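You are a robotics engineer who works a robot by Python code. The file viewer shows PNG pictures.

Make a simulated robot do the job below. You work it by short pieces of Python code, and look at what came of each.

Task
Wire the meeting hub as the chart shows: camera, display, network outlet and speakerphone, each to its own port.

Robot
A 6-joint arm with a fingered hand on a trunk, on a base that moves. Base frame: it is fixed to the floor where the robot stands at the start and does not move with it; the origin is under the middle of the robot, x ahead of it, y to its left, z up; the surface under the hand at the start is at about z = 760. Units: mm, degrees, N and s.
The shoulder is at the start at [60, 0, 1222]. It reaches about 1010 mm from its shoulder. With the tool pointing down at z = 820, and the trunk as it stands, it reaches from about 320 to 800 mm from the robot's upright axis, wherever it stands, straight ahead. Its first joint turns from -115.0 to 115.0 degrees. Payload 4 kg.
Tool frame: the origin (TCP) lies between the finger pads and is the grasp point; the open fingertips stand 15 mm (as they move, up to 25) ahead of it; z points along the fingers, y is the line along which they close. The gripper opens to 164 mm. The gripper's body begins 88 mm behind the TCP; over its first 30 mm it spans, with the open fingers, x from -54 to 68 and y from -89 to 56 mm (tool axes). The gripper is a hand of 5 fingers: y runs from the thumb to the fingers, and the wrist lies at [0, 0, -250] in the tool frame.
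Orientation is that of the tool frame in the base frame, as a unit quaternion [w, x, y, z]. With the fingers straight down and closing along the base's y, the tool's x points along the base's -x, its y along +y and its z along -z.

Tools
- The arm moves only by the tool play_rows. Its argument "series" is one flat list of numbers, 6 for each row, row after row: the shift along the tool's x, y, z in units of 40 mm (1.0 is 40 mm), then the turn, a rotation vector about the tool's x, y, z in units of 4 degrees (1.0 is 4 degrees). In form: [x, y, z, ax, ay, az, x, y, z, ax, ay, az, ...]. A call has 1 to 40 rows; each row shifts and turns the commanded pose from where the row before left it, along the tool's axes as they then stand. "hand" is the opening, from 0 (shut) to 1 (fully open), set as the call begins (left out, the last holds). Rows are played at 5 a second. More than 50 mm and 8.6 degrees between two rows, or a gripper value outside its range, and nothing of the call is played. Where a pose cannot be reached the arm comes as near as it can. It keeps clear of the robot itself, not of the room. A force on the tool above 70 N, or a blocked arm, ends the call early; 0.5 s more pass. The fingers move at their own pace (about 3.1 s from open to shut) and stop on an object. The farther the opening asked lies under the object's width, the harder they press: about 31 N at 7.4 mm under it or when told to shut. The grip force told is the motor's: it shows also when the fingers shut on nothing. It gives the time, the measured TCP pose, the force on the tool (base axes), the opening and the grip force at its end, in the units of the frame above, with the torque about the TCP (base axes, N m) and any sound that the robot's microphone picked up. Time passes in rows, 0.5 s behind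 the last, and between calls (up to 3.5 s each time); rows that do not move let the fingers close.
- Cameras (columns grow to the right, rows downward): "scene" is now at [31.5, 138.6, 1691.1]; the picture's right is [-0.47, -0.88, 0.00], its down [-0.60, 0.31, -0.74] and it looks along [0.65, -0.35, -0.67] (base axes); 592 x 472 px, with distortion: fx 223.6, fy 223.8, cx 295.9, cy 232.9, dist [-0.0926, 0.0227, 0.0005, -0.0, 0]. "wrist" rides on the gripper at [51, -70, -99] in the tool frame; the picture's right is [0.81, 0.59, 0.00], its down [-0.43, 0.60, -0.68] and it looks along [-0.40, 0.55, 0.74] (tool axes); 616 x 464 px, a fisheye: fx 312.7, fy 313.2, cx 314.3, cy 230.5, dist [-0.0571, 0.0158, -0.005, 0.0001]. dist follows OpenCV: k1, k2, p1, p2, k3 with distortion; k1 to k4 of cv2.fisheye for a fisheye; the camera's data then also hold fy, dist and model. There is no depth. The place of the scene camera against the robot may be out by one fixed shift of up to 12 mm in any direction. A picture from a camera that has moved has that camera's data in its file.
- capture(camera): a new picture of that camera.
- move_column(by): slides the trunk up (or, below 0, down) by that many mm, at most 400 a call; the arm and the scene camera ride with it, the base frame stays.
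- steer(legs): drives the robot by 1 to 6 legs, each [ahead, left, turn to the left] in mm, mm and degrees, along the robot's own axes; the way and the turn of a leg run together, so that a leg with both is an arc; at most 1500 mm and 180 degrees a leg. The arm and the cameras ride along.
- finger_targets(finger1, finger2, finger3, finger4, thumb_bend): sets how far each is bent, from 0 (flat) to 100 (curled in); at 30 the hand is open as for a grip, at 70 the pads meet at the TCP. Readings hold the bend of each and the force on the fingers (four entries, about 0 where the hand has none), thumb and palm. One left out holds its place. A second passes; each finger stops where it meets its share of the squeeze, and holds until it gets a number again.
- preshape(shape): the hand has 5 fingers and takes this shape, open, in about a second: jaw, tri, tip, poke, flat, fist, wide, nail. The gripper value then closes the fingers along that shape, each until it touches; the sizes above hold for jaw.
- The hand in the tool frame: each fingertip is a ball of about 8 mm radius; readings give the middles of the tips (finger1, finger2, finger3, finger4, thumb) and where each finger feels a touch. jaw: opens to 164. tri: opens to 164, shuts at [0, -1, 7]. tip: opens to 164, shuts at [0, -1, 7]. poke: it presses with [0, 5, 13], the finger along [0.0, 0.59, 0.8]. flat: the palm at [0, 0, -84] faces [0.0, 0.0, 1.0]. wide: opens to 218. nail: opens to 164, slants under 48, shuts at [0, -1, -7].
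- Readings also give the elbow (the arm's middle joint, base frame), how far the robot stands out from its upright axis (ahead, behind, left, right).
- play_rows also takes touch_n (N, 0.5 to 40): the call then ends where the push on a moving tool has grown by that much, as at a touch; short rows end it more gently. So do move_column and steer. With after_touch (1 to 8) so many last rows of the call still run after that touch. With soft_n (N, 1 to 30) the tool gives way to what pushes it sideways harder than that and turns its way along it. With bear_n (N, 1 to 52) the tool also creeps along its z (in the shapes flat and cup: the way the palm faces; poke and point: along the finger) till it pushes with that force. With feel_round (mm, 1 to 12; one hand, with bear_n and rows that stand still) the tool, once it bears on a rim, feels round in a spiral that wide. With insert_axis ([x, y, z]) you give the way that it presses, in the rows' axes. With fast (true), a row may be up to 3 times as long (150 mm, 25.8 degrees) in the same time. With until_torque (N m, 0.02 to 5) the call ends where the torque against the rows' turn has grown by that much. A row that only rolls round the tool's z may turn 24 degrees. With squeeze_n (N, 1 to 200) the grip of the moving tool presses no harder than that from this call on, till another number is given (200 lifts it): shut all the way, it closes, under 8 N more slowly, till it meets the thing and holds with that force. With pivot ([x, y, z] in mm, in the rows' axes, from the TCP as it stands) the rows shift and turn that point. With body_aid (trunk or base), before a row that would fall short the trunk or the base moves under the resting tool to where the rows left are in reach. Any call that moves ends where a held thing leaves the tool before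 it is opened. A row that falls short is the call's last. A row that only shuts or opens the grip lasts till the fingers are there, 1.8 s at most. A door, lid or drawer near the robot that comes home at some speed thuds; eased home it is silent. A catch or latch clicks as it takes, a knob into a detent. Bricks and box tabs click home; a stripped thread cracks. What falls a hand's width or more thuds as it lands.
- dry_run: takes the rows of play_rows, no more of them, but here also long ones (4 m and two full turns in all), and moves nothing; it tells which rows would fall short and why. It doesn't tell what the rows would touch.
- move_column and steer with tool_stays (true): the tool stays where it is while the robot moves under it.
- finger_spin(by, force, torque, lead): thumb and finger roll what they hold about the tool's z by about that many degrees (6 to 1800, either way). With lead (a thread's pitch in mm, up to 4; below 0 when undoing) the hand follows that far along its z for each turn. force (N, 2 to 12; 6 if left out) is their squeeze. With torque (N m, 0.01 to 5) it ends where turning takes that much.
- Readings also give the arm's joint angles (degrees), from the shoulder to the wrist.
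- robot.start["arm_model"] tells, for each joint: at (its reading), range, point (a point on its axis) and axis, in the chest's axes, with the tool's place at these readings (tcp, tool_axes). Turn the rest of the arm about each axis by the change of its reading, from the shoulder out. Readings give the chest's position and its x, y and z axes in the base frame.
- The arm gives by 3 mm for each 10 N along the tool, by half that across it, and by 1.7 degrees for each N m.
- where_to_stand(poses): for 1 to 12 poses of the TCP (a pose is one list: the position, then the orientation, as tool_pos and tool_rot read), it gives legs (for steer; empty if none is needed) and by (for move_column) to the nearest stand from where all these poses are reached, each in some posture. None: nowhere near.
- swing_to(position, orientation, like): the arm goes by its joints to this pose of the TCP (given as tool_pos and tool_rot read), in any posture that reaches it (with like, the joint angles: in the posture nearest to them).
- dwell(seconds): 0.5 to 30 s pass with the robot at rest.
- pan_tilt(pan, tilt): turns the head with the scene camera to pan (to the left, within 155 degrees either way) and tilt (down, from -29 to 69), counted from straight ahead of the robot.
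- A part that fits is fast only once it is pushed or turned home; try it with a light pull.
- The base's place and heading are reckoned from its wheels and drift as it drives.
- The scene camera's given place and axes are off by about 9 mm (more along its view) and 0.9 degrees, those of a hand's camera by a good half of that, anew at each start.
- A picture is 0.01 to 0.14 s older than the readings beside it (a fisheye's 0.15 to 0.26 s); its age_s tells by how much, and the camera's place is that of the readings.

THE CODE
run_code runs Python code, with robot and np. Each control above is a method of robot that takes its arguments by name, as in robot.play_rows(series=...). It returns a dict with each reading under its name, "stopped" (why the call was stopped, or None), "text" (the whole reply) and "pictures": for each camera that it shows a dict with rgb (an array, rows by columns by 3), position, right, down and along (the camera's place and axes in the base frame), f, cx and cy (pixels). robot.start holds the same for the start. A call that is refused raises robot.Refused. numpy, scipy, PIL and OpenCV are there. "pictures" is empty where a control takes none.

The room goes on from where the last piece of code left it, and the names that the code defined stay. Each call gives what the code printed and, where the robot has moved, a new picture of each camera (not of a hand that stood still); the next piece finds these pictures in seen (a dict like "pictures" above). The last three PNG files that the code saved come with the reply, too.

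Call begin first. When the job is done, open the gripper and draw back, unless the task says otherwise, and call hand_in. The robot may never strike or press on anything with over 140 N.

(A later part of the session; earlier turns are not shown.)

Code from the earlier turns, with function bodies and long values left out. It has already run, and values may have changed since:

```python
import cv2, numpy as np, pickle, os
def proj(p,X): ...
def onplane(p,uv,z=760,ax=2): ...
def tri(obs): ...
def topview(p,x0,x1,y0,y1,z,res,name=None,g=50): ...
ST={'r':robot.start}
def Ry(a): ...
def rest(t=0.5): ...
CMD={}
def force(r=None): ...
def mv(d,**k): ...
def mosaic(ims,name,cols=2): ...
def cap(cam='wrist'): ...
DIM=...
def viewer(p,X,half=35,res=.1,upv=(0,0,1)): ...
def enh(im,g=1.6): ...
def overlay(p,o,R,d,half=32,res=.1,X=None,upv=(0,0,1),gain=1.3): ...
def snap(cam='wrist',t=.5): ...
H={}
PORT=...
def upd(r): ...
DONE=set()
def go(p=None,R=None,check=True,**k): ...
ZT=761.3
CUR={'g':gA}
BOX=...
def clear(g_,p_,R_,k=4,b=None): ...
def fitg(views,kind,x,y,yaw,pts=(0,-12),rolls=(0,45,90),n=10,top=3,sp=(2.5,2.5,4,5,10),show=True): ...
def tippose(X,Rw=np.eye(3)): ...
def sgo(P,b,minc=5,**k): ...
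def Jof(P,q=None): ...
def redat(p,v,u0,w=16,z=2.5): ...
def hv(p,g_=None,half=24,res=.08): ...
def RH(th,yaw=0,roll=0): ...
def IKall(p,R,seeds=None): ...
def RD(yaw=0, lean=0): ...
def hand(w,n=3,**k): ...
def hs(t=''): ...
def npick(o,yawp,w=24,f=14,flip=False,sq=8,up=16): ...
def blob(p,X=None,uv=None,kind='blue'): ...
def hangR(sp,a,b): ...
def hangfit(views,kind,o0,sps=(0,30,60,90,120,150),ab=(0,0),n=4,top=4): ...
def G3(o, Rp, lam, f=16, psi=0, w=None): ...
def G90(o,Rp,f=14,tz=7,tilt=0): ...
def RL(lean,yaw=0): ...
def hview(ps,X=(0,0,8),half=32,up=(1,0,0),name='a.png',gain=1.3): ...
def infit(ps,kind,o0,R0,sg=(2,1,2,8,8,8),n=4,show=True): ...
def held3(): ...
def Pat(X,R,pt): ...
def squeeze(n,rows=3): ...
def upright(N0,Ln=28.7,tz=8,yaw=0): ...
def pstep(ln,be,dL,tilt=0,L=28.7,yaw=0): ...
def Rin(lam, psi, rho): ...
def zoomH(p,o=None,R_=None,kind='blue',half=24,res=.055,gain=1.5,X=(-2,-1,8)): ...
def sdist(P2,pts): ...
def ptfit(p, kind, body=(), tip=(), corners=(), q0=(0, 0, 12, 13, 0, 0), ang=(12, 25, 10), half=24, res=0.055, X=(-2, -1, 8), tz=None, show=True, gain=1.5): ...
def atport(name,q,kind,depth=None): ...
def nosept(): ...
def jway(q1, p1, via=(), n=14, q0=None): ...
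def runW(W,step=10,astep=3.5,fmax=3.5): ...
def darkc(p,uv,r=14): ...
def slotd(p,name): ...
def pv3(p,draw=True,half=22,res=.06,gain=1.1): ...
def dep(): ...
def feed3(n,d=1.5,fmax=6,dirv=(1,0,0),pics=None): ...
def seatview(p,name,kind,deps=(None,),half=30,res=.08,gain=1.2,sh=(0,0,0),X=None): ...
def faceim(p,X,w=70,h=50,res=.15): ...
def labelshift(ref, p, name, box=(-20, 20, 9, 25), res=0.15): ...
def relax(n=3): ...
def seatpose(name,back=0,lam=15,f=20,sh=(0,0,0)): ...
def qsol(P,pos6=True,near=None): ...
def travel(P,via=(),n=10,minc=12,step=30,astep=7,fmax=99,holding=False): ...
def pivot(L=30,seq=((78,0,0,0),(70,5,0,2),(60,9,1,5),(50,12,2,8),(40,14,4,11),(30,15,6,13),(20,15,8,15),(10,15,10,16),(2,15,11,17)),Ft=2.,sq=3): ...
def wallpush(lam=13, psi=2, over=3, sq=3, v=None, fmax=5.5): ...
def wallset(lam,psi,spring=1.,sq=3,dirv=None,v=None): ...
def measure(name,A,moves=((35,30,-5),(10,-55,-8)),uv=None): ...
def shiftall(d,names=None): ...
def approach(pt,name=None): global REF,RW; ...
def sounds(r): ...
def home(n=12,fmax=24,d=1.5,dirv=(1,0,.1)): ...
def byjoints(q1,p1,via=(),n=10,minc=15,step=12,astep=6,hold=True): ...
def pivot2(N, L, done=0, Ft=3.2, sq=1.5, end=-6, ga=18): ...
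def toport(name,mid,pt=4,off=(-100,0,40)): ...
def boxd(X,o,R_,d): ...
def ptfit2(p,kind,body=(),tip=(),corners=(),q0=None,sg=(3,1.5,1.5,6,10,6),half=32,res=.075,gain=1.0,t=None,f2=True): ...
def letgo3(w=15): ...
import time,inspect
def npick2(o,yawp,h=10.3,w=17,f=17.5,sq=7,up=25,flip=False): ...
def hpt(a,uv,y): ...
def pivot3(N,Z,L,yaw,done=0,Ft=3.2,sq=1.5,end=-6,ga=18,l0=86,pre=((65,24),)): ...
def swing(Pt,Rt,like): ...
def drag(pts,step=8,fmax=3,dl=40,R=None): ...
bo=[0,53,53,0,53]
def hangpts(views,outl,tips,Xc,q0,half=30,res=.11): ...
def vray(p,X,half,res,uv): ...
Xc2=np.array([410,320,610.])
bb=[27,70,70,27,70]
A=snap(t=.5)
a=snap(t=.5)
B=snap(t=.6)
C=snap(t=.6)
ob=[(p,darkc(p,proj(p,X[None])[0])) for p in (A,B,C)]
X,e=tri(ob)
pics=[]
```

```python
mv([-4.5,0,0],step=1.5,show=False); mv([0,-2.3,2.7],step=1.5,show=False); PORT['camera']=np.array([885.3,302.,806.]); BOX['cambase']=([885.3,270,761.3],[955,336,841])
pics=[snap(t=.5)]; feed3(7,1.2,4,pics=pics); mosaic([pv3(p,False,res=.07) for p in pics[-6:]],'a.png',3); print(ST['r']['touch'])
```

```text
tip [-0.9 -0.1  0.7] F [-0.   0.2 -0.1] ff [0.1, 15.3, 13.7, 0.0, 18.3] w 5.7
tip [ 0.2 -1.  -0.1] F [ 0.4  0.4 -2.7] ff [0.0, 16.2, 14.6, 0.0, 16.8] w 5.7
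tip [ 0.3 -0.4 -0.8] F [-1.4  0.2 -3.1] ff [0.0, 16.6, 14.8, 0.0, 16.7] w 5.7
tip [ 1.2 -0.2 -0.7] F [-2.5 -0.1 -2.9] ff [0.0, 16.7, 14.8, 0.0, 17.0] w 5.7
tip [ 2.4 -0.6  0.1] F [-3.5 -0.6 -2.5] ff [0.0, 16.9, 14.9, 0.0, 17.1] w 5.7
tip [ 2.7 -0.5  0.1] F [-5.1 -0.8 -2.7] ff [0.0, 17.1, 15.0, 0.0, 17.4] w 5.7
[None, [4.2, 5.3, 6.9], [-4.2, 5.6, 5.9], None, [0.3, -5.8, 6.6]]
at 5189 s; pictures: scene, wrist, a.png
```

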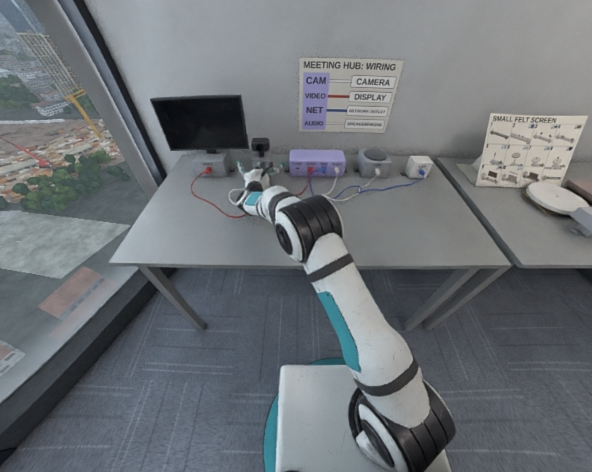

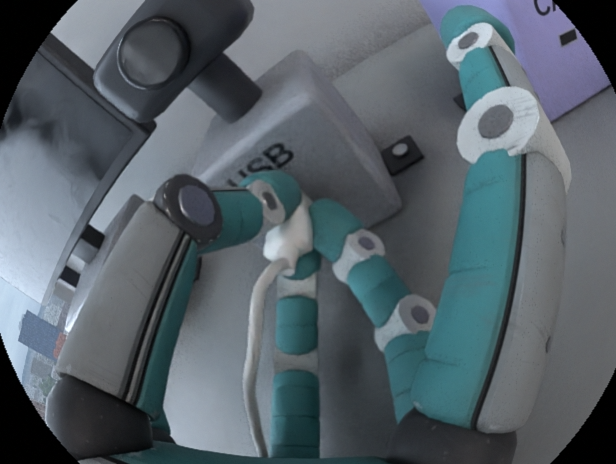

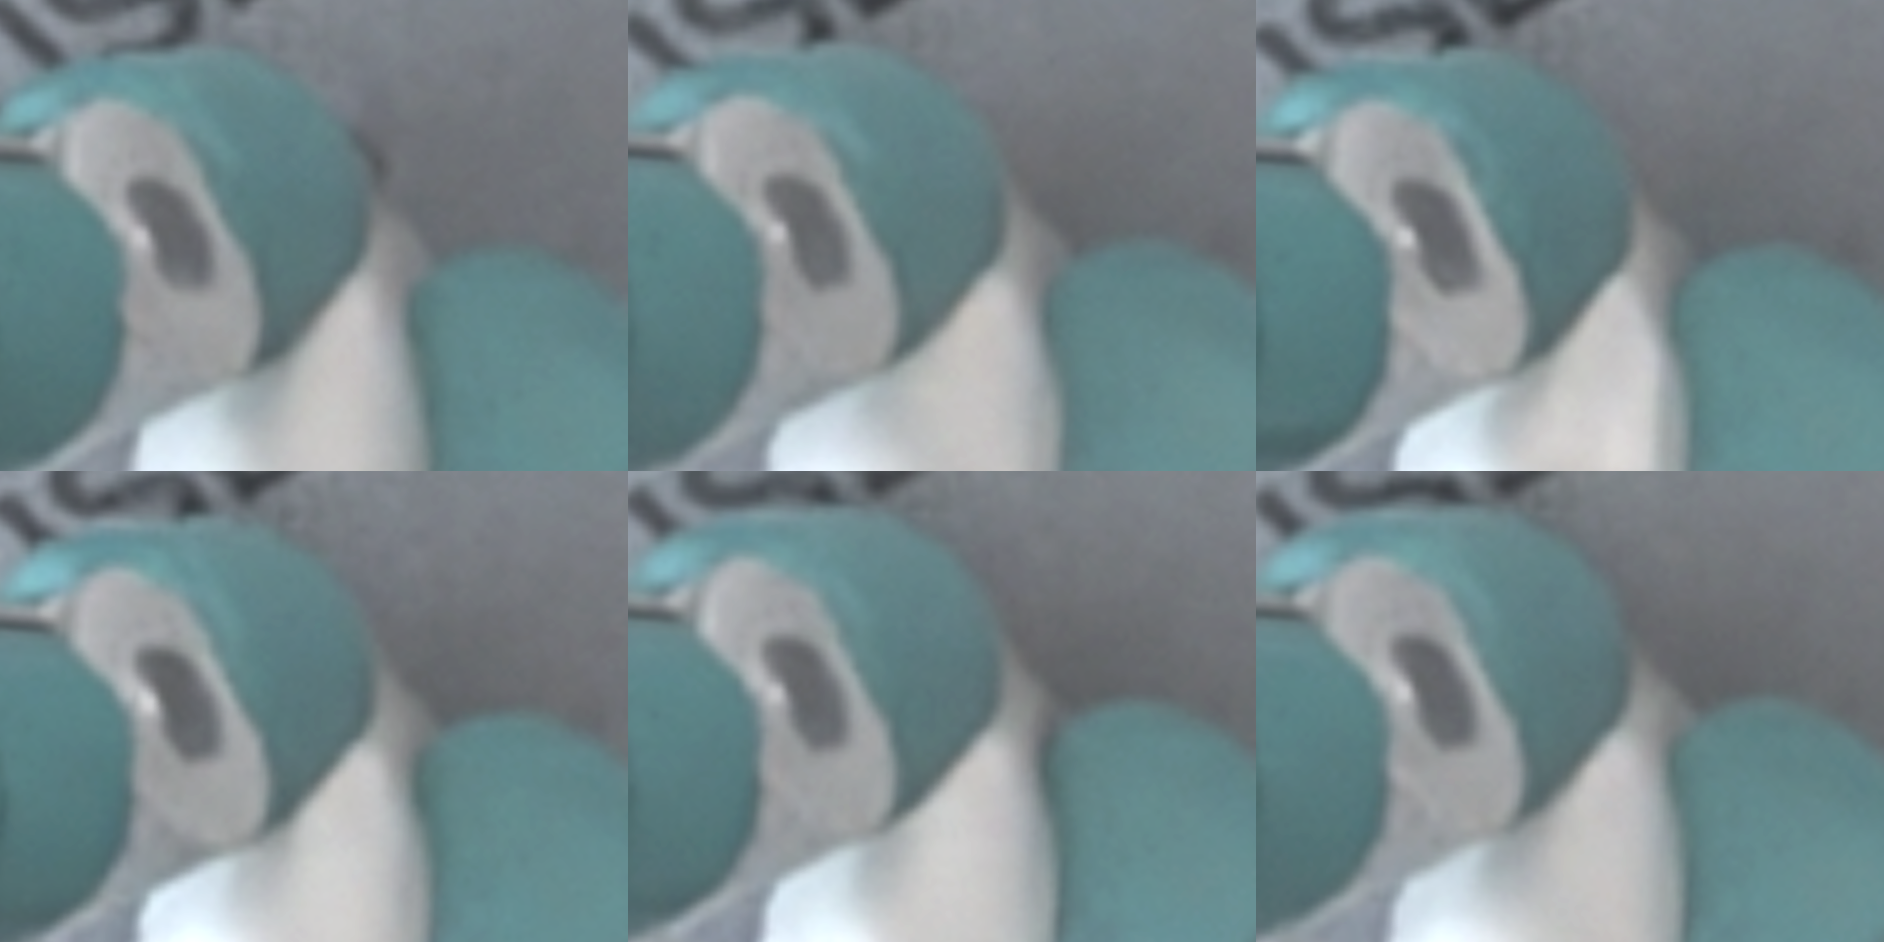

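```python
squeeze(24,2); mv([0,0,-.6],step=1,show=False); sn=home(n=10,fmax=16,d=1.3,dirv=(1,0,0)); print(sn, ST['r']['touch']); a=cap(); mosaic([zoomH(a,H['o'],H['R'],'white',half=32,res=.075,gain=1.1)[0]],'a.png',1)
```

```text
tip [ 3.   1.1 -0.9] F [-8.  -1.2 -2.4] ff [0.0, 21.8, 19.2, 0.0, 23.3] w 6.1
tip [ 3.6  0.4 -0.2] F [-9.7 -1.2 -2.7] ff [0.1, 22.3, 19.4, 0.1, 24.0] w 6.2
tip [ 4.4  1.  -1.3] F [-12.2  -1.8  -2. ] ff [0.0, 23.0, 19.7, 0.0, 24.8] w 6.1
tip [ 4.8  1.1 -1.2] F [-13.9  -2.3  -3. ] ff [0.1, 23.7, 20.1, 0.0, 24.7] w 6.2
tip [ 5.5  0.3 -1.7] F [-15.5  -1.4  -2. ] ff [0.1, 23.7, 20.2, 0.0, 25.7] w 6.5
tip [ 7.2  0.7 -1.4] F [-14.5  -1.   -1.4] ff [0.1, 23.6, 20.4, 0.1, 29.7] w 6.6
tip [ 7.3  0.7 -1.3] F [-16.7  -0.8  -2.2] ff [0.0, 24.3, 20.7, 0.0, 30.8] w 6.7
False [None, [2.2, 6.2, 5.5], [-3.7, 6.8, 6.6], None, [-1.3, -5.5, 7.0]]
at 5197 s; pictures: scene, wrist, a.png
```

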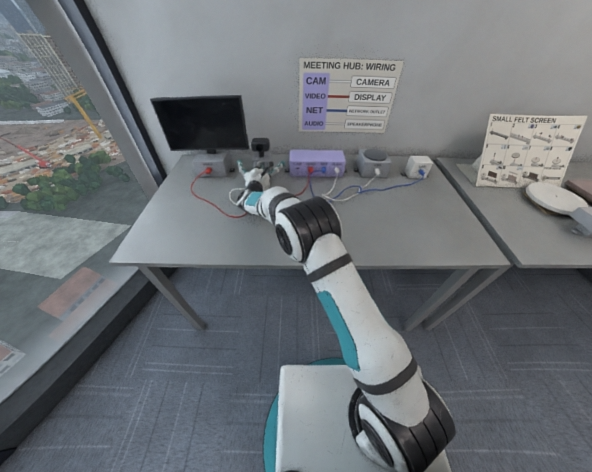

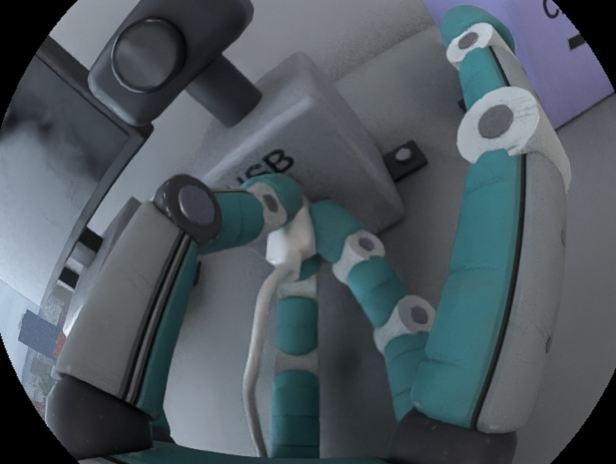

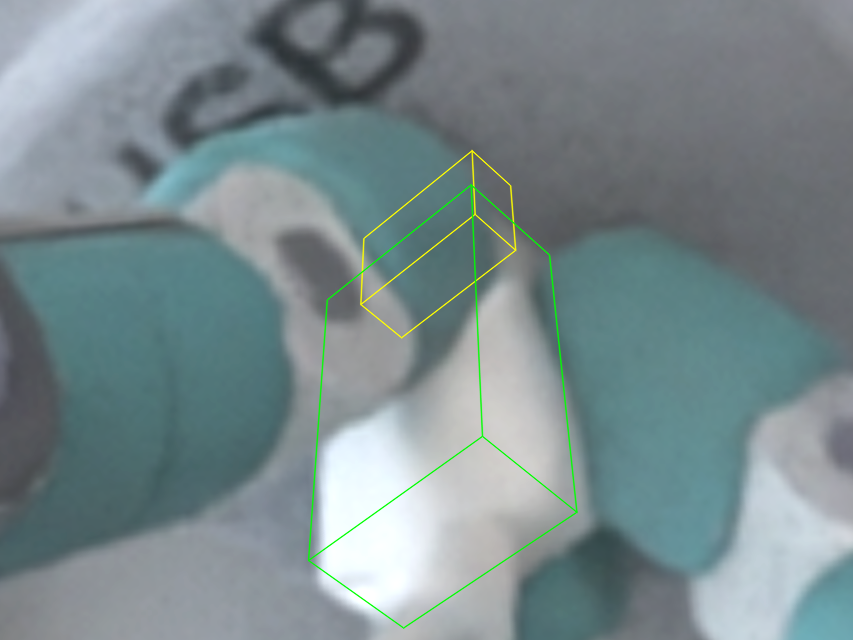

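```python
relax(4); squeeze(4,3); relax(2); hand(12,4); hs('open'); mv([-10.5,0,0],step=2,show=False); a=snap(t=.5); hs()
hand(0,5,squeeze_n=6); relax(2); squeeze(26,3); hs('shut'); b=cap()
sn=home(n=14,fmax=17,d=1.4,dirv=(1,0,0)) if held3() else None; c=cap(); print(sn); mosaic([zoomH(p,half=32,res=.1,gain=1.1)[0] for p in (a,b,c)],'a.png',3)
```

```text
relaxed [0.  1.1 0.7]
relaxed [-1.  -0.4 -0.7]
open w 11.8 gF 0.1 ff [0.1, 0.0, 0.3, 0.1, 1.6, 0.0] F [-0.8 -0.4 -0.8] p [871.4 302.6 805.7] tips [[8.8, 11.7, 7.0], [-7.9, 12.3, 6.5], [0.6, -13.8, 6.7]] None
 w 12.9 gF 0.1 ff [0.1, 0.0, 0.0, 0.0, 0.0, 0.1] F [-0.1 -0.3  0.8] p [859.9 303.  804.9] tips [[8.8, 11.7, 7.0], [-8.0, 10.4, 6.9], [-0.1, -14.4, 6.3]] None
relaxed [-1.2 -0.2 -0.6]
shut w 5.6 gF 25.9 ff [0.1, 16.8, 16.4, 0.0, 24.8, 0.0] F [ 0.4  0.3 -0. ] p [860.4 302.9 805. ] tips [[5.5, 7.6, 7.0], [-5.5, 7.8, 7.2], [-0.2, -9.5, 6.1]] None
tip [-3.1  1.6 -2.6] F [-1.7 -0.   1. ] ff [0.0, 16.9, 16.6, 0.0, 25.7] w 5.6
tip [-2.9  1.7 -2.7] F [-5.1 -0.4  1.4] ff [0.1, 17.5, 17.0, 0.0, 26.3] w 5.6
tip [-2.8  1.9 -2.7] F [-7.9 -1.2  1.2] ff [0.1, 18.0, 17.4, 0.0, 27.2] w 5.6
   SOUND ['heard: snap']
tip [-1.9  1.9 -1.9] F [-9.  -1.3  1.5] ff [0.0, 18.5, 17.7, 0.0, 27.5] w 5.7
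after [-11.   -1.1   0.6]
True
at 5217 s; pictures: scene, wrist, a.png
```

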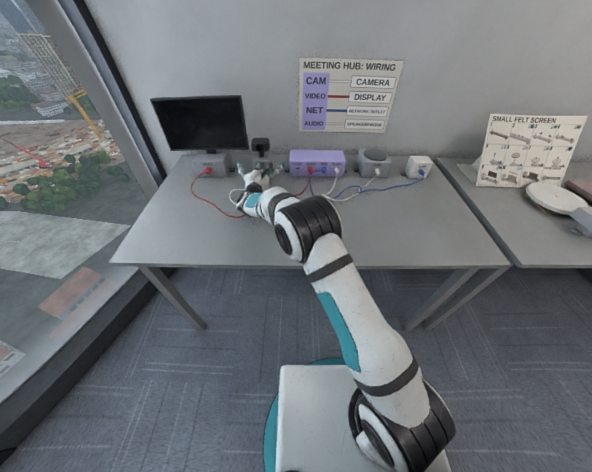

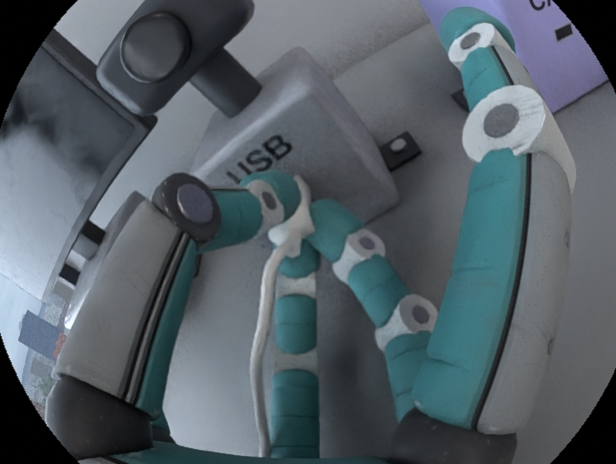

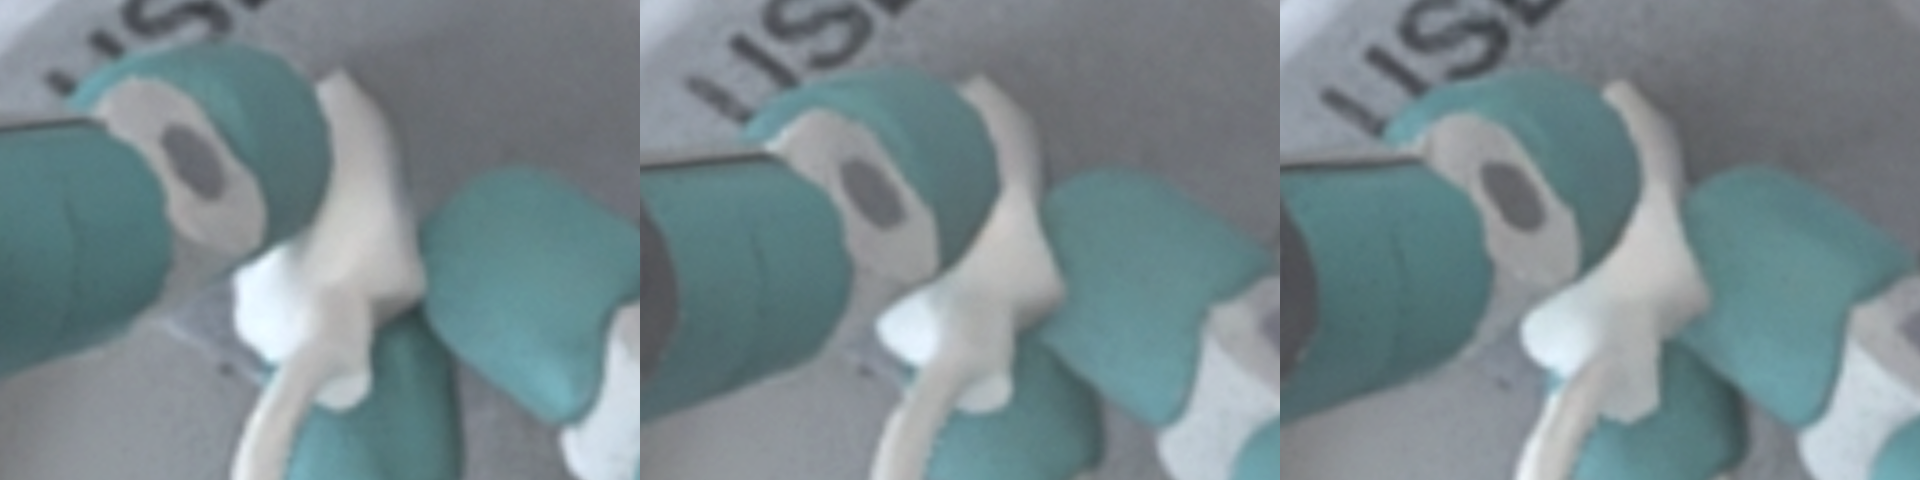

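```python
DONE.add('camera'); BOX['camplug']=([848,293,798],[886,311,812])
relax(2); squeeze(5,2); hand(18,4); mv([-24,0,1],step=4,show=False); mv([-45,-5,8],step=8,touch_n=3,show=False); b=cap(); hs(); mv([-35,-30,15],step=8,touch_n=3,show=False); mv([-20,-10,55],step=15,show=False); c=cap(); hs()
byjoints([0,68,20],[630,200,880],n=10,step=35,astep=8,hold=False); hand(110,5); go([620,190,860],RD(0,10),show=False,step=25); A=snap(t=.6)
topview(A,520,900,20,460,ZT+4,.45,'a.png'); mosaic([b['rgb'],c['rgb']],'b.png',2)
```

```text
relaxed [-1.5  1.   0.2]
 w 19.0 gF 0.1 ff [0.1, 0.0, 0.0, 0.0, 0.1, 0.1] F [-0.3  0.2  0.3] p [794.4 297.5 813.8] tips [[9.1, 14.3, 7.1], [-10.1, 13.9, 5.3], [0.2, -17.0, 6.0]] None
 w 18.7 gF 0.0 ff [0.1, 0.0, 0.1, 0.1, 0.0, 0.0] F [-0.1  0.3 -0.4] p [740.6 256.1 886.9] tips [[9.1, 14.3, 7.1], [-10.5, 13.5, 6.2], [0.2, -17.0, 6.0]] None
J [-22.  24.   0.  77.  -0.  68.  20.]
at 5245 s; pictures: scene, wrist, a.png, b.png
```

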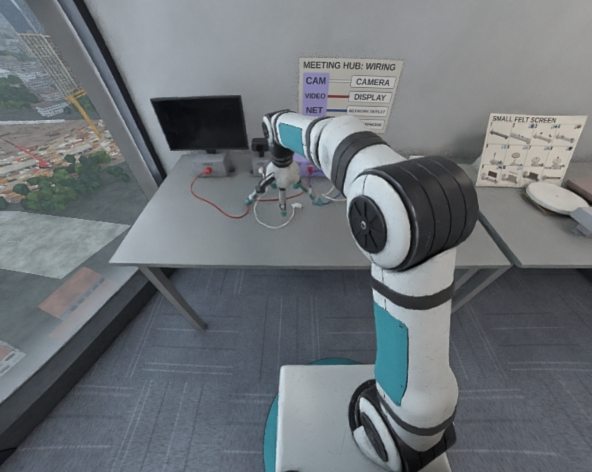

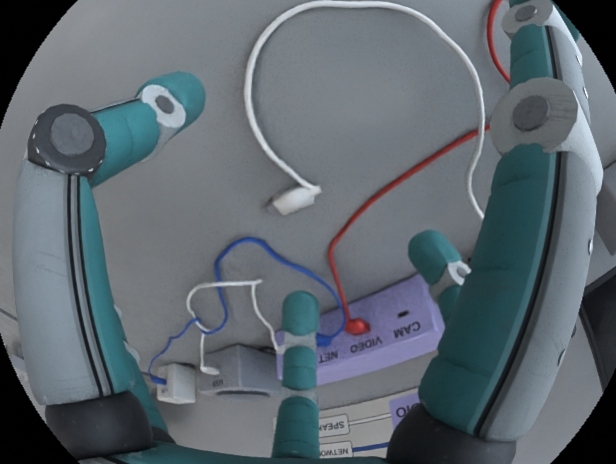

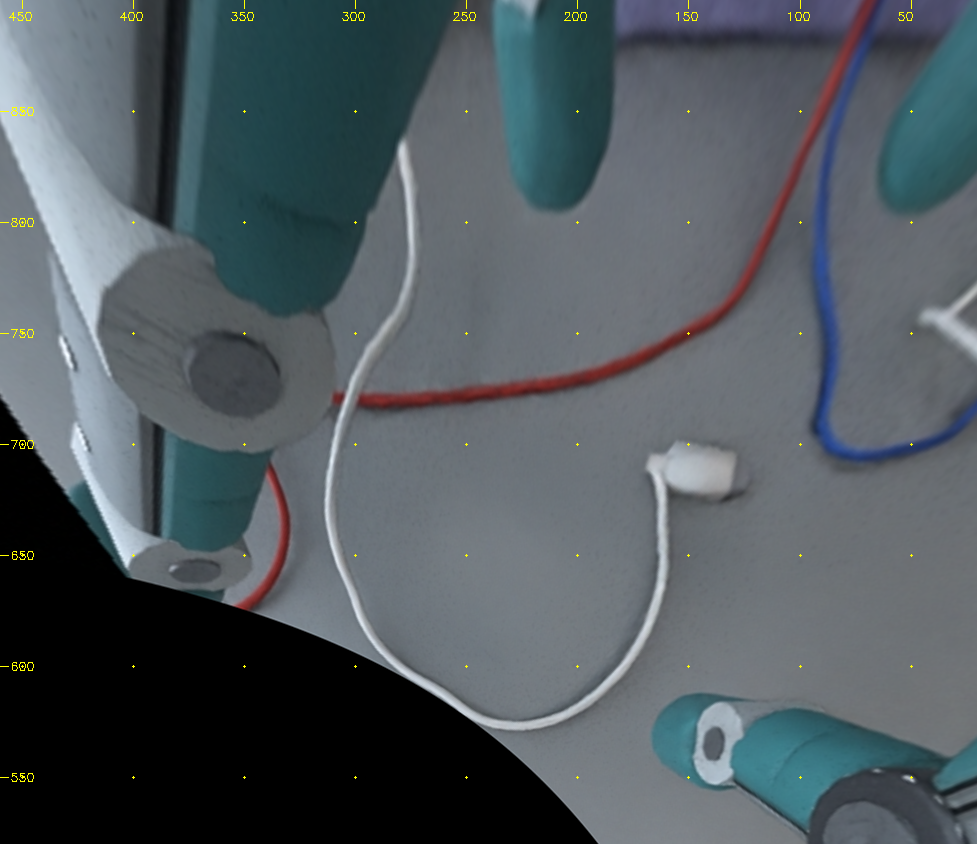

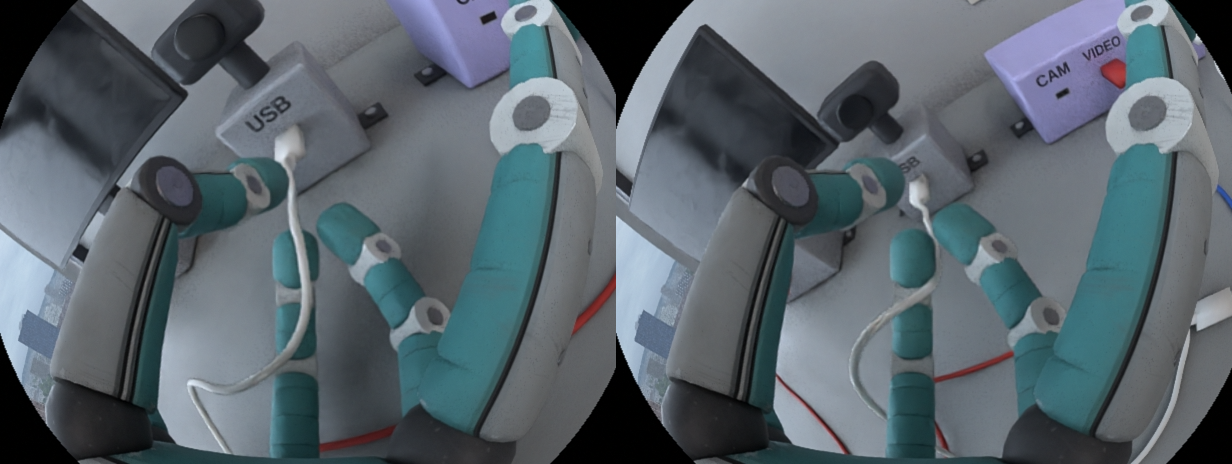

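```python
hand(70,3); go([665,135,820],RD(0,8),show=False,step=25); B=snap(t=.6); go([690,140,803],RD(-7,0),show=False,step=20); C=snap(t=.6)
o,R_=fitg([A,B,C],'white',686,131,-97,pts=(0,),rolls=(0,90),n=2,top=3,sp=(1,1,2,2,8)); print(o.round(1),R_.round(2)); mosaic([overlay(v,o,R_,DIM['white'],30,.1) for v in (A,B,C)],'c.png',3)
yawp=np.degrees(np.arctan2(R_[1,0],R_[0,0])); print(yawp)
```

```text
1786 62 [ 686.5  131.3 -101.    -0.   -12.7   -2.4]
1785 62 [ 686.2  131.4 -101.    -0.   -13.3   -2.1]
1755 61 [ 686.2  131.4 -101.    -0.   -13.2   -2.1]
[686.5 131.3 764.8] [[-0.19  0.96  0.22]
 [-0.98 -0.19 -0.04]
 [-0.   -0.22  0.98]]
-100.96459940820338
at 5250 s; pictures: scene, wrist, a.png, c.png
```

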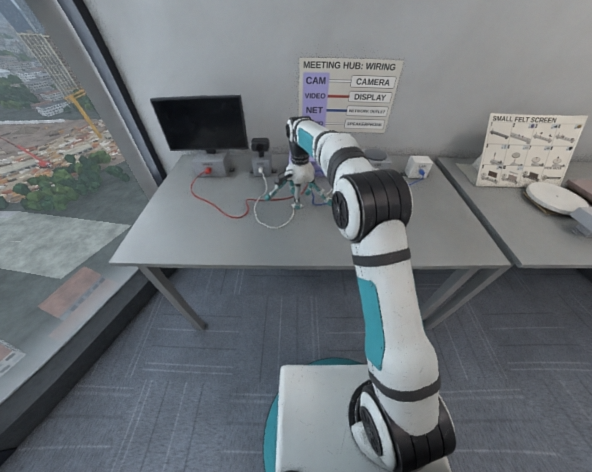

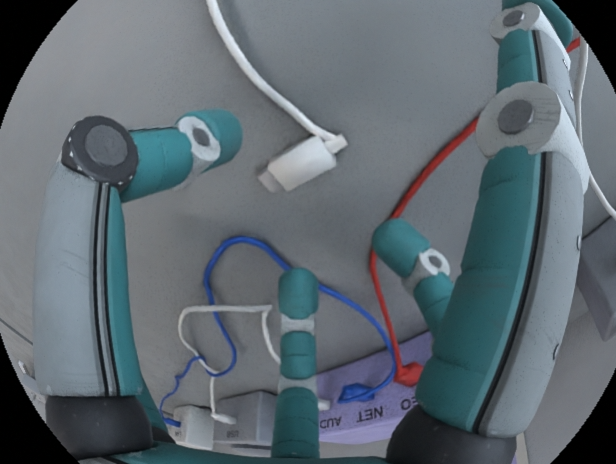

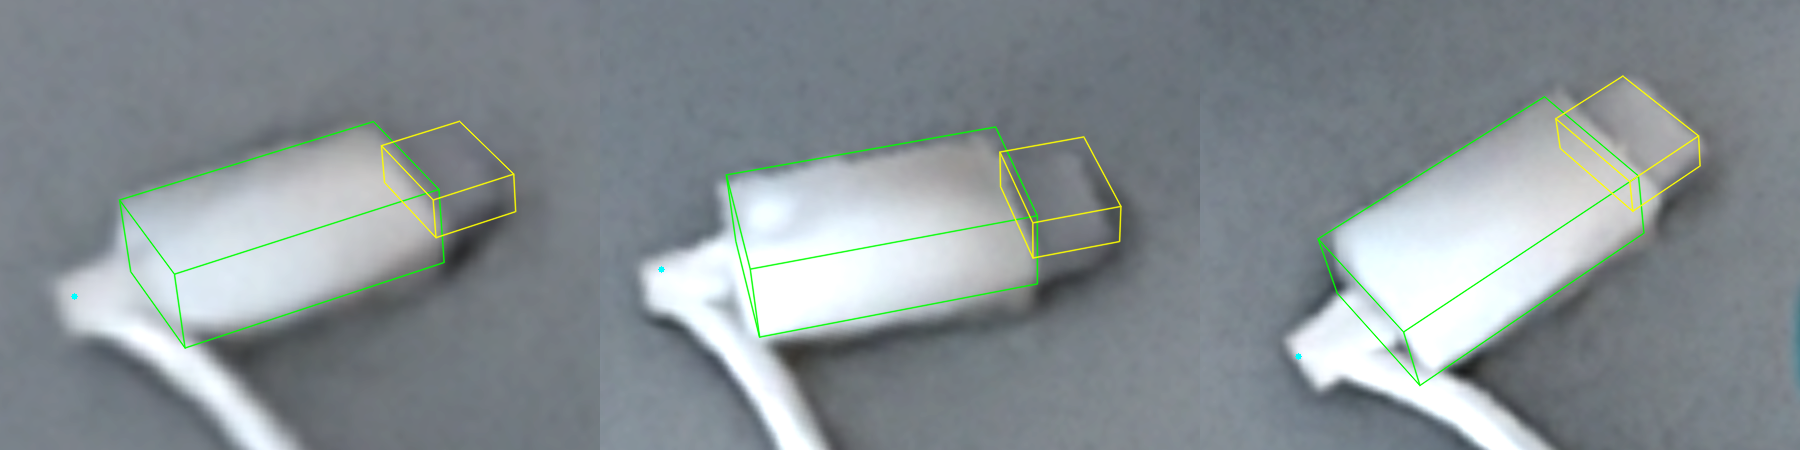

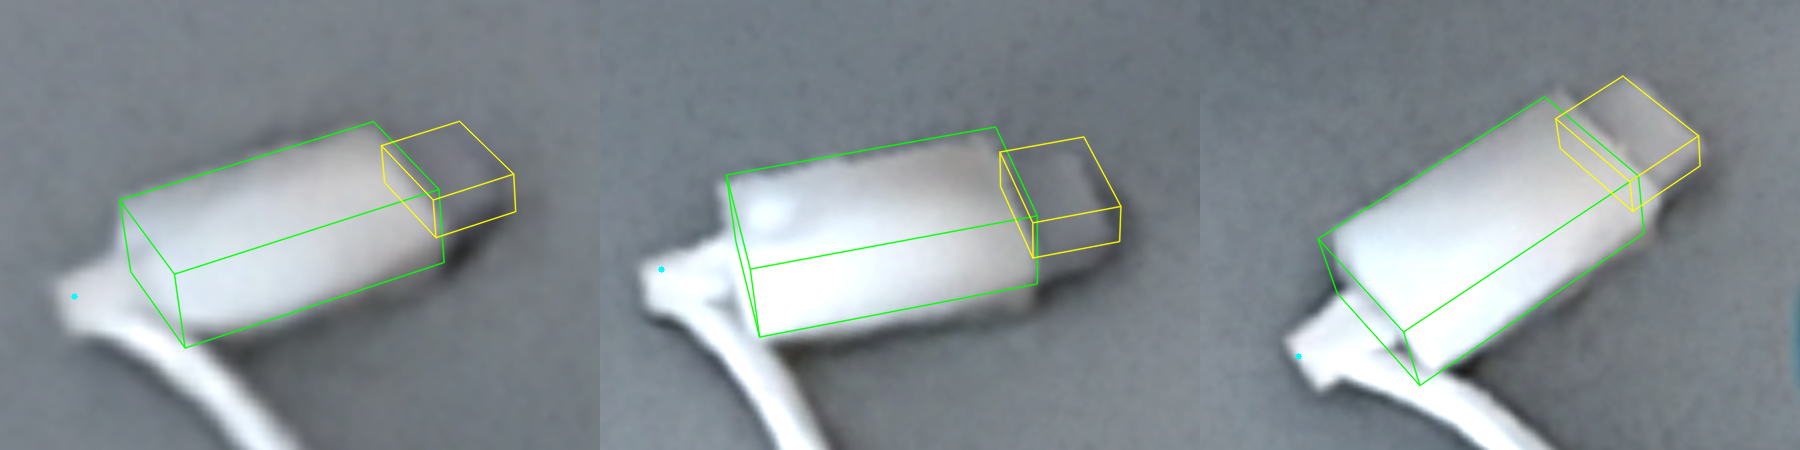

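```python
upd(robot.preshape(shape='nail')); npick([686.3,131.4],79,w=23,f=-12.5,sq=10,up=22); bb=list(ST['r']['bend']); assert ST['r']['grip_width']>9
sgo((np.array([540,250,800.]),RD(0,0)),bb,step=18); sgo((np.array([440,292,780.]),RD(0,6)),bb,step=12); go([420,292,772],RD(0,10),step=6,show=False)
for u,z in ((410,769),(402,766),(395,764),(388,763)):
    go([u,292,z],RD(0,10),step=4,show=False); rest(.5); F=force(); print(u,F.round(1))
    if F[0]>1.6: break
a=cap(); assert CMD['p'][0]<404
squeeze(3,2); hand(26,5); rest(.6); mv([-8,0,45],step=10,show=False)
upd(robot.preshape(shape='tip')); hand(50,6); bo=[0,58,58,0,58]
sgo((np.array([350,315,765.]),RD(45,25)),bo,step=20,astep=7); sgo((np.array([362,318,728.]),RL(55,-8)),bo,step=15,astep=7); A=snap(t=.8)
sgo((np.array([378,330,712.]),RL(74,6)),bo,step=10,astep=6); C=snap(t=.8)
Xc2=np.array([412,314,705.]); mosaic([enh(viewer(p,Xc2,42,.12)[0],1.2) for p in (A,C)],'b.png',2); print(ST['r']['joint angles'],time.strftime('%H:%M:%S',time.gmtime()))
```

```text
mid [ 0.2 -1.8 -8.2] -7.9
err [-0.7  0.6 -0.8]
t 5263.0 pos [690.1 143.7 760. ] dcmd [0. 0. 0.] [0. 0. 0.] F [0.3 1.  1.7] w 23.3 J [-15  43   0  65   0  72  26] STOP: stopped in row 9: the force on the tool changed by as much as was asked; the commanded pose now lies on the row's line, as far along as the tool got []
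down w 23.1 gF 0.0 ff [0.1, 0.0, 0.1, 0.0, 1.9, 0.0] F [-0.6  0.4  1.5] p [690.1 143.6 760.1] tips [[11.0, 16.6, -7.9], [-11.1, 15.4, -8.6], [-0.4, -18.9, -6.8]] None
shut w 16.7 gF 9.7 ff [2.1, 4.9, 4.2, 2.3, 9.2, 0.0] F [-0.5 -0.4  4.7] p [689.9 142.9 762.4] tips [[9.3, 13.4, -8.6], [-8.1, 13.1, -8.8], [-0.3, -14.9, -7.9]] None
up w 16.7 gF 10.0 ff [0.0, 4.8, 4.9, 0.1, 9.7, 0.0] F [-0.1 -0.3  0.2] p [689.7 142.8 784.3] tips [[9.3, 13.4, -8.6], [-9.8, 12.7, -9.1], [-0.3, -14.9, -7.9]] None
clr (10.1, 'desk', 'f5.tip')
clr (3.1, 'desk', 'f5.tip')
Traceback (most recent call last):
  File "code617", line 2, in <module>
    sgo((np.array([540,250,800.]),RD(0,0)),bb,step=18); sgo((np.array([440,292,780.]),RD(0,6)),bb,step=12); go([420,292,772],RD(0,10),step=6,show=False)
                                                        ~~~^^^^^^^^^^^^^^^^^^^^^^^^^^^^^^^^^^^^^^^^^^^^^^^
  File "code399", line 5, in sgo
    c=pathclear(P,b); print('clr',c); assert c[0]>minc,c
                                             ^^^^^^^^^
AssertionError: (3.1, 'desk', 'f5.tip')
at 5271 s; pictures: scene, wrist, a.png
```

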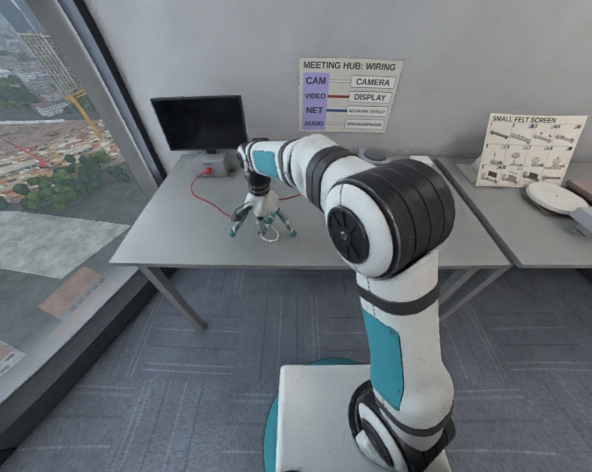

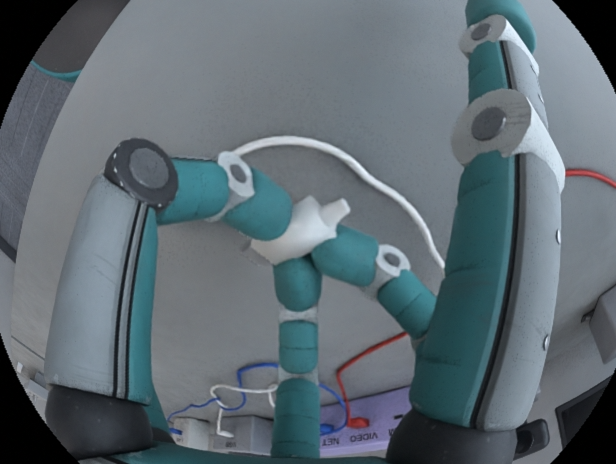

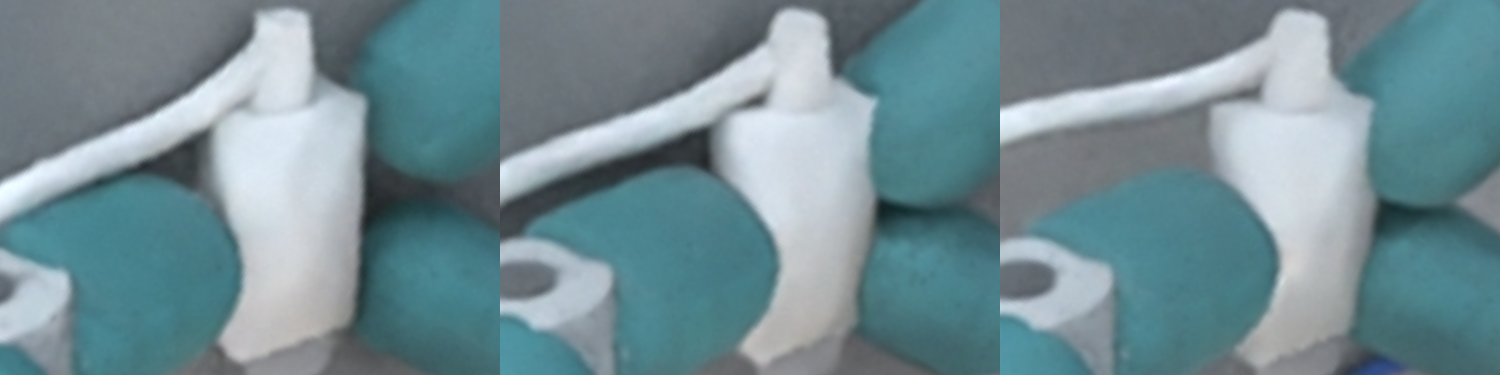

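```python
go([440,292,786],RD(0,6),step=12,show=False); go([420,292,777],RD(0,10),step=6,show=False)
for u,z in ((410,772),(402,768),(395,765),(388,763)):
    go([u,292,z],RD(0,10),step=4,show=False); rest(.5); F=force(); print(u,F.round(1))
    if F[0]>1.6: break
a=cap(); mosaic([a['rgb']],'a.png',1); assert CMD['p'][0]<404
squeeze(3,2); hand(26,5); rest(.6); mv([-8,0,45],step=10,show=False)
upd(robot.preshape(shape='tip')); hand(50,6); bo=[0,58,58,0,58]
sgo((np.array([350,315,765.]),RD(45,25)),bo,step=20,astep=7); sgo((np.array([362,318,728.]),RL(55,-8)),bo,step=15,astep=7); A=snap(t=.8)
sgo((np.array([378,330,712.]),RL(74,6)),bo,step=10,astep=6); C=snap(t=.8)
Xc2=np.array([412,314,705.]); mosaic([enh(viewer(p,Xc2,42,.12)[0],1.2) for p in (A,C)],'b.png',2); print(ST['r']['joint angles'])
```

```text
410 [0.  0.2 0.3]
402 [ 0.3 -0.3 -0.3]
395 [-0.1  0.2  0.4]
388 [ 0.4  0.1 -0.2]
clr (8.8, 'desk', 'f4.tip')
clr (5.5, 'desk', 'f4.tip')
clr (24.1, 'desk', 'f3.tip')
[-74.4, 27.0, 0.0, 136.2, -106.1, 68.2, 73.2]
at 5299 s; pictures: scene, wrist, a.png, b.png
```

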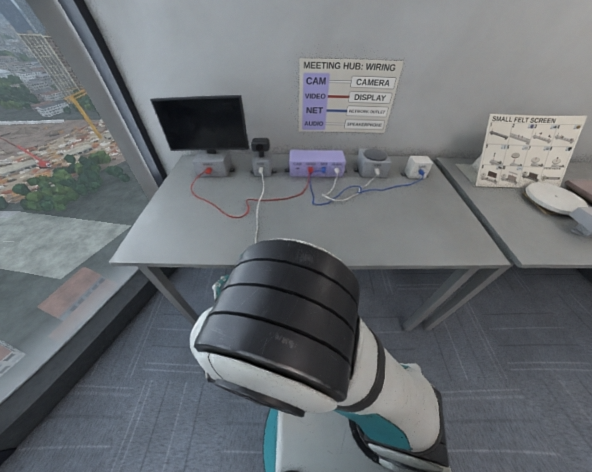

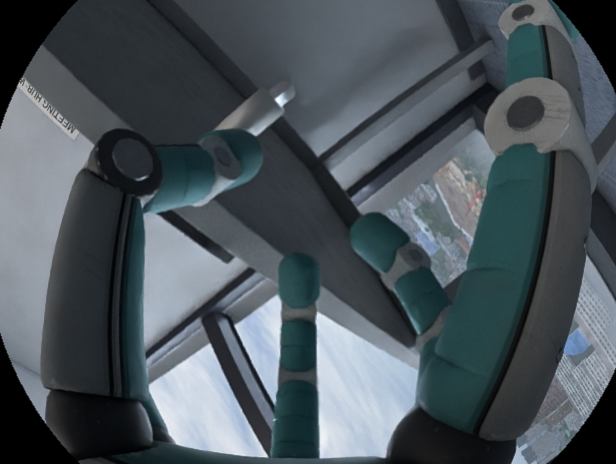

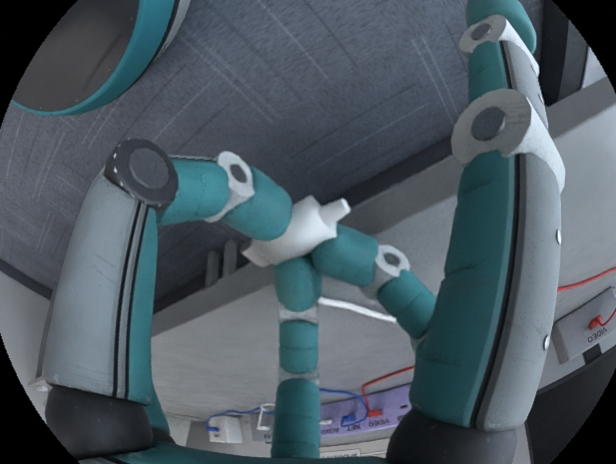

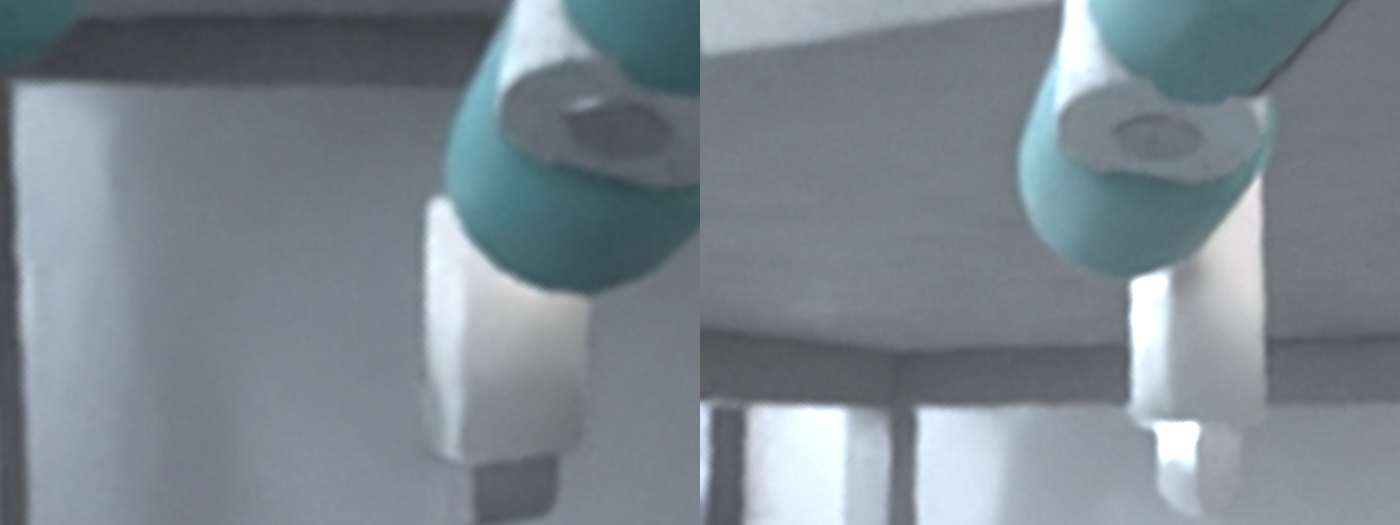

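```python
o,R_=hangpts([A,C],[[(426,210),(424,330),(428,440),(588,310),(585,430),(465,462),(560,452),(440,198)],[(430,290),(429,405),(563,190),(566,300),(566,415),(520,423),(445,425)]],[[(452,490),(557,480),(520,518)],[(457,460),(541,460),(490,517)]],Xc2,[410,292,685],half=42,res=.12)
th=R_[:,2]*np.sign(R_[1,2]); yw=np.degrees(np.arctan2(-th[0],th[1])); G=o-R_[:,0]*19; print('yaw',yw,G.round(1),R_[:,0].round(2))
cand=[]
for y_ in (0,-8,-16,-24):
    for ln in (78,72,66,60):
        P=Pat(G,RL(ln,y_),[0,-1.5,7]); c=clear(None,*P,k=1,b=[0,61,61,0,61])[0]; J=Jof(P); print(y_,ln,c,J)
        if c[0]>1.5 and J[5]<79 and J[3]<144: cand.append((abs(y_-yw)+(78-ln)*.7,y_,ln))
print(sorted(cand)[:3])
```

```text
28.8 [405.2 293.9 686.   26.3  -1.2  -2.5]
29.6 [405.5 294.1 685.8  24.2  -0.6  -1.9]
33.0 [403.1 293.5 686.1 146.3  -3.3   7.6]
33.0 [403.1 293.5 686.1 -33.7  -3.3   7.6]
yaw -63.66396932562533 [404.4 294.3 705. ] [ 0.04 -0.02 -1.  ]
0 78 (9.0, 'desk', 'f3.tip') [ -72.   31.    0.  136. -105.   74.   77.]
0 72 (7.6, 'desk', 'f3.2') [ -71.   27.    0.  136. -103.   67.   73.]
0 66 (6.0, 'desk', 'f3.2') [ -69.   23.    0.  137. -101.   60.   68.]
0 60 (4.2, 'desk', 'f3.2') [-67.  19.   0. 136. -97.  54.  61.]
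-8 78 (6.1, 'desk', 'f3.2') [-73.  34.   0. 130. -95.  76.  73.]
-8 72 (4.5, 'desk', 'f3.2') [-72.  29.   0. 131. -93.  70.  69.]
-8 66 (2.4, 'desk', 'f3.2') [-71.  25.   0. 131. -90.  64.  64.]
-8 60 (-0.0, 'desk', 'f3.2') [-69.  22.   0. 131. -87.  58.  59.]
-16 78 (3.1, 'desk', 'f3.2') [-73.  36.   0. 124. -86.  78.  70.]
-16 72 (0.6, 'desk', 'f3.2') [-72.  32.   0. 125. -84.  73.  66.]
-16 66 (-1.8, 'desk', 'f3.2') [-71.  28.   0. 125. -81.  67.  62.]
-16 60 (-3.9, 'desk', 'f3.2') [-69.  25.   0. 126. -78.  62.  56.]
-24 78 (-1.0, 'desk', 'f3.2') [-73.  39.   0. 117. -79.  82.  66.]
-24 72 (-3.3, 'desk', 'f3.2') [-72.  35.   0. 119. -76.  77.  63.]
-24 66 (-5.9, 'desk', 'f3.2') [-71.  31.   0. 119. -74.  71.  59.]
-24 60 (-8.7, 'desk', 'f3.2') [-69.  28.   0. 120. -70.  67.  55.]
[(np.float64(47.66396932562533), -16, 78), (np.float64(55.66396932562533), -8, 78), (np.float64(59.863969325625334), -8, 72)]
at 5299 s; pictures: a.png
```

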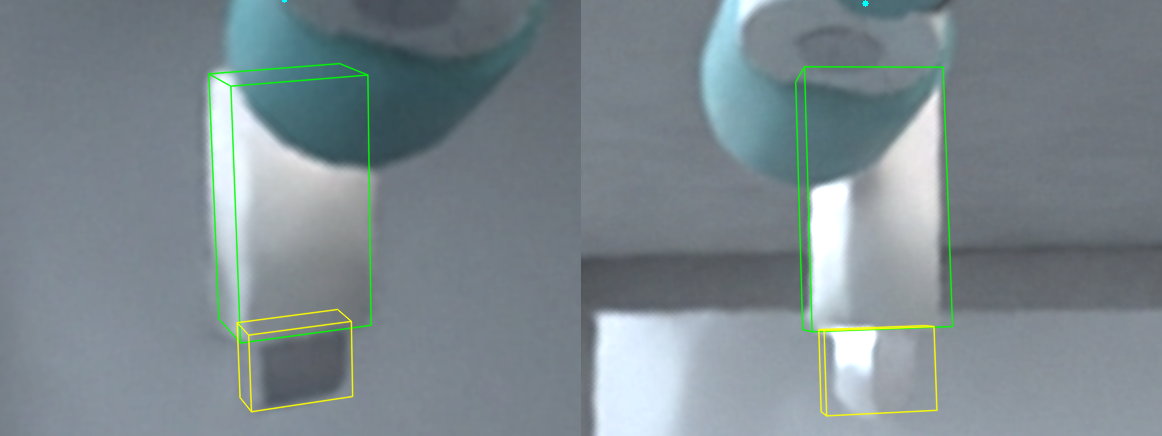

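```python
sgo((np.array([368,292,722.]),RL(58,-14)),bo,step=12,astep=7,minc=2); A=snap(t=.8)
sgo((np.array([380,298,703.]),RL(76,0)),bo,step=10,astep=6,minc=2); B=snap(t=.6); C=snap(t=.8)
Xc2=np.array([408,294,698.]); mosaic([enh(viewer(p,Xc2,32,.1)[0],1.2) for p in (A,B,C)],'b.png',3); print([np.degrees(np.arctan2(*(Xc2-p['position'])[[1,0]])).round() for p in (A,C)])
```

```text
clr (20.9, 'desk', 'f3.tip')
clr (19.7, 'desk', 'f3.tip')
[np.float64(12.0), np.float64(24.0)]
at 5308 s; pictures: scene, wrist, b.png
```

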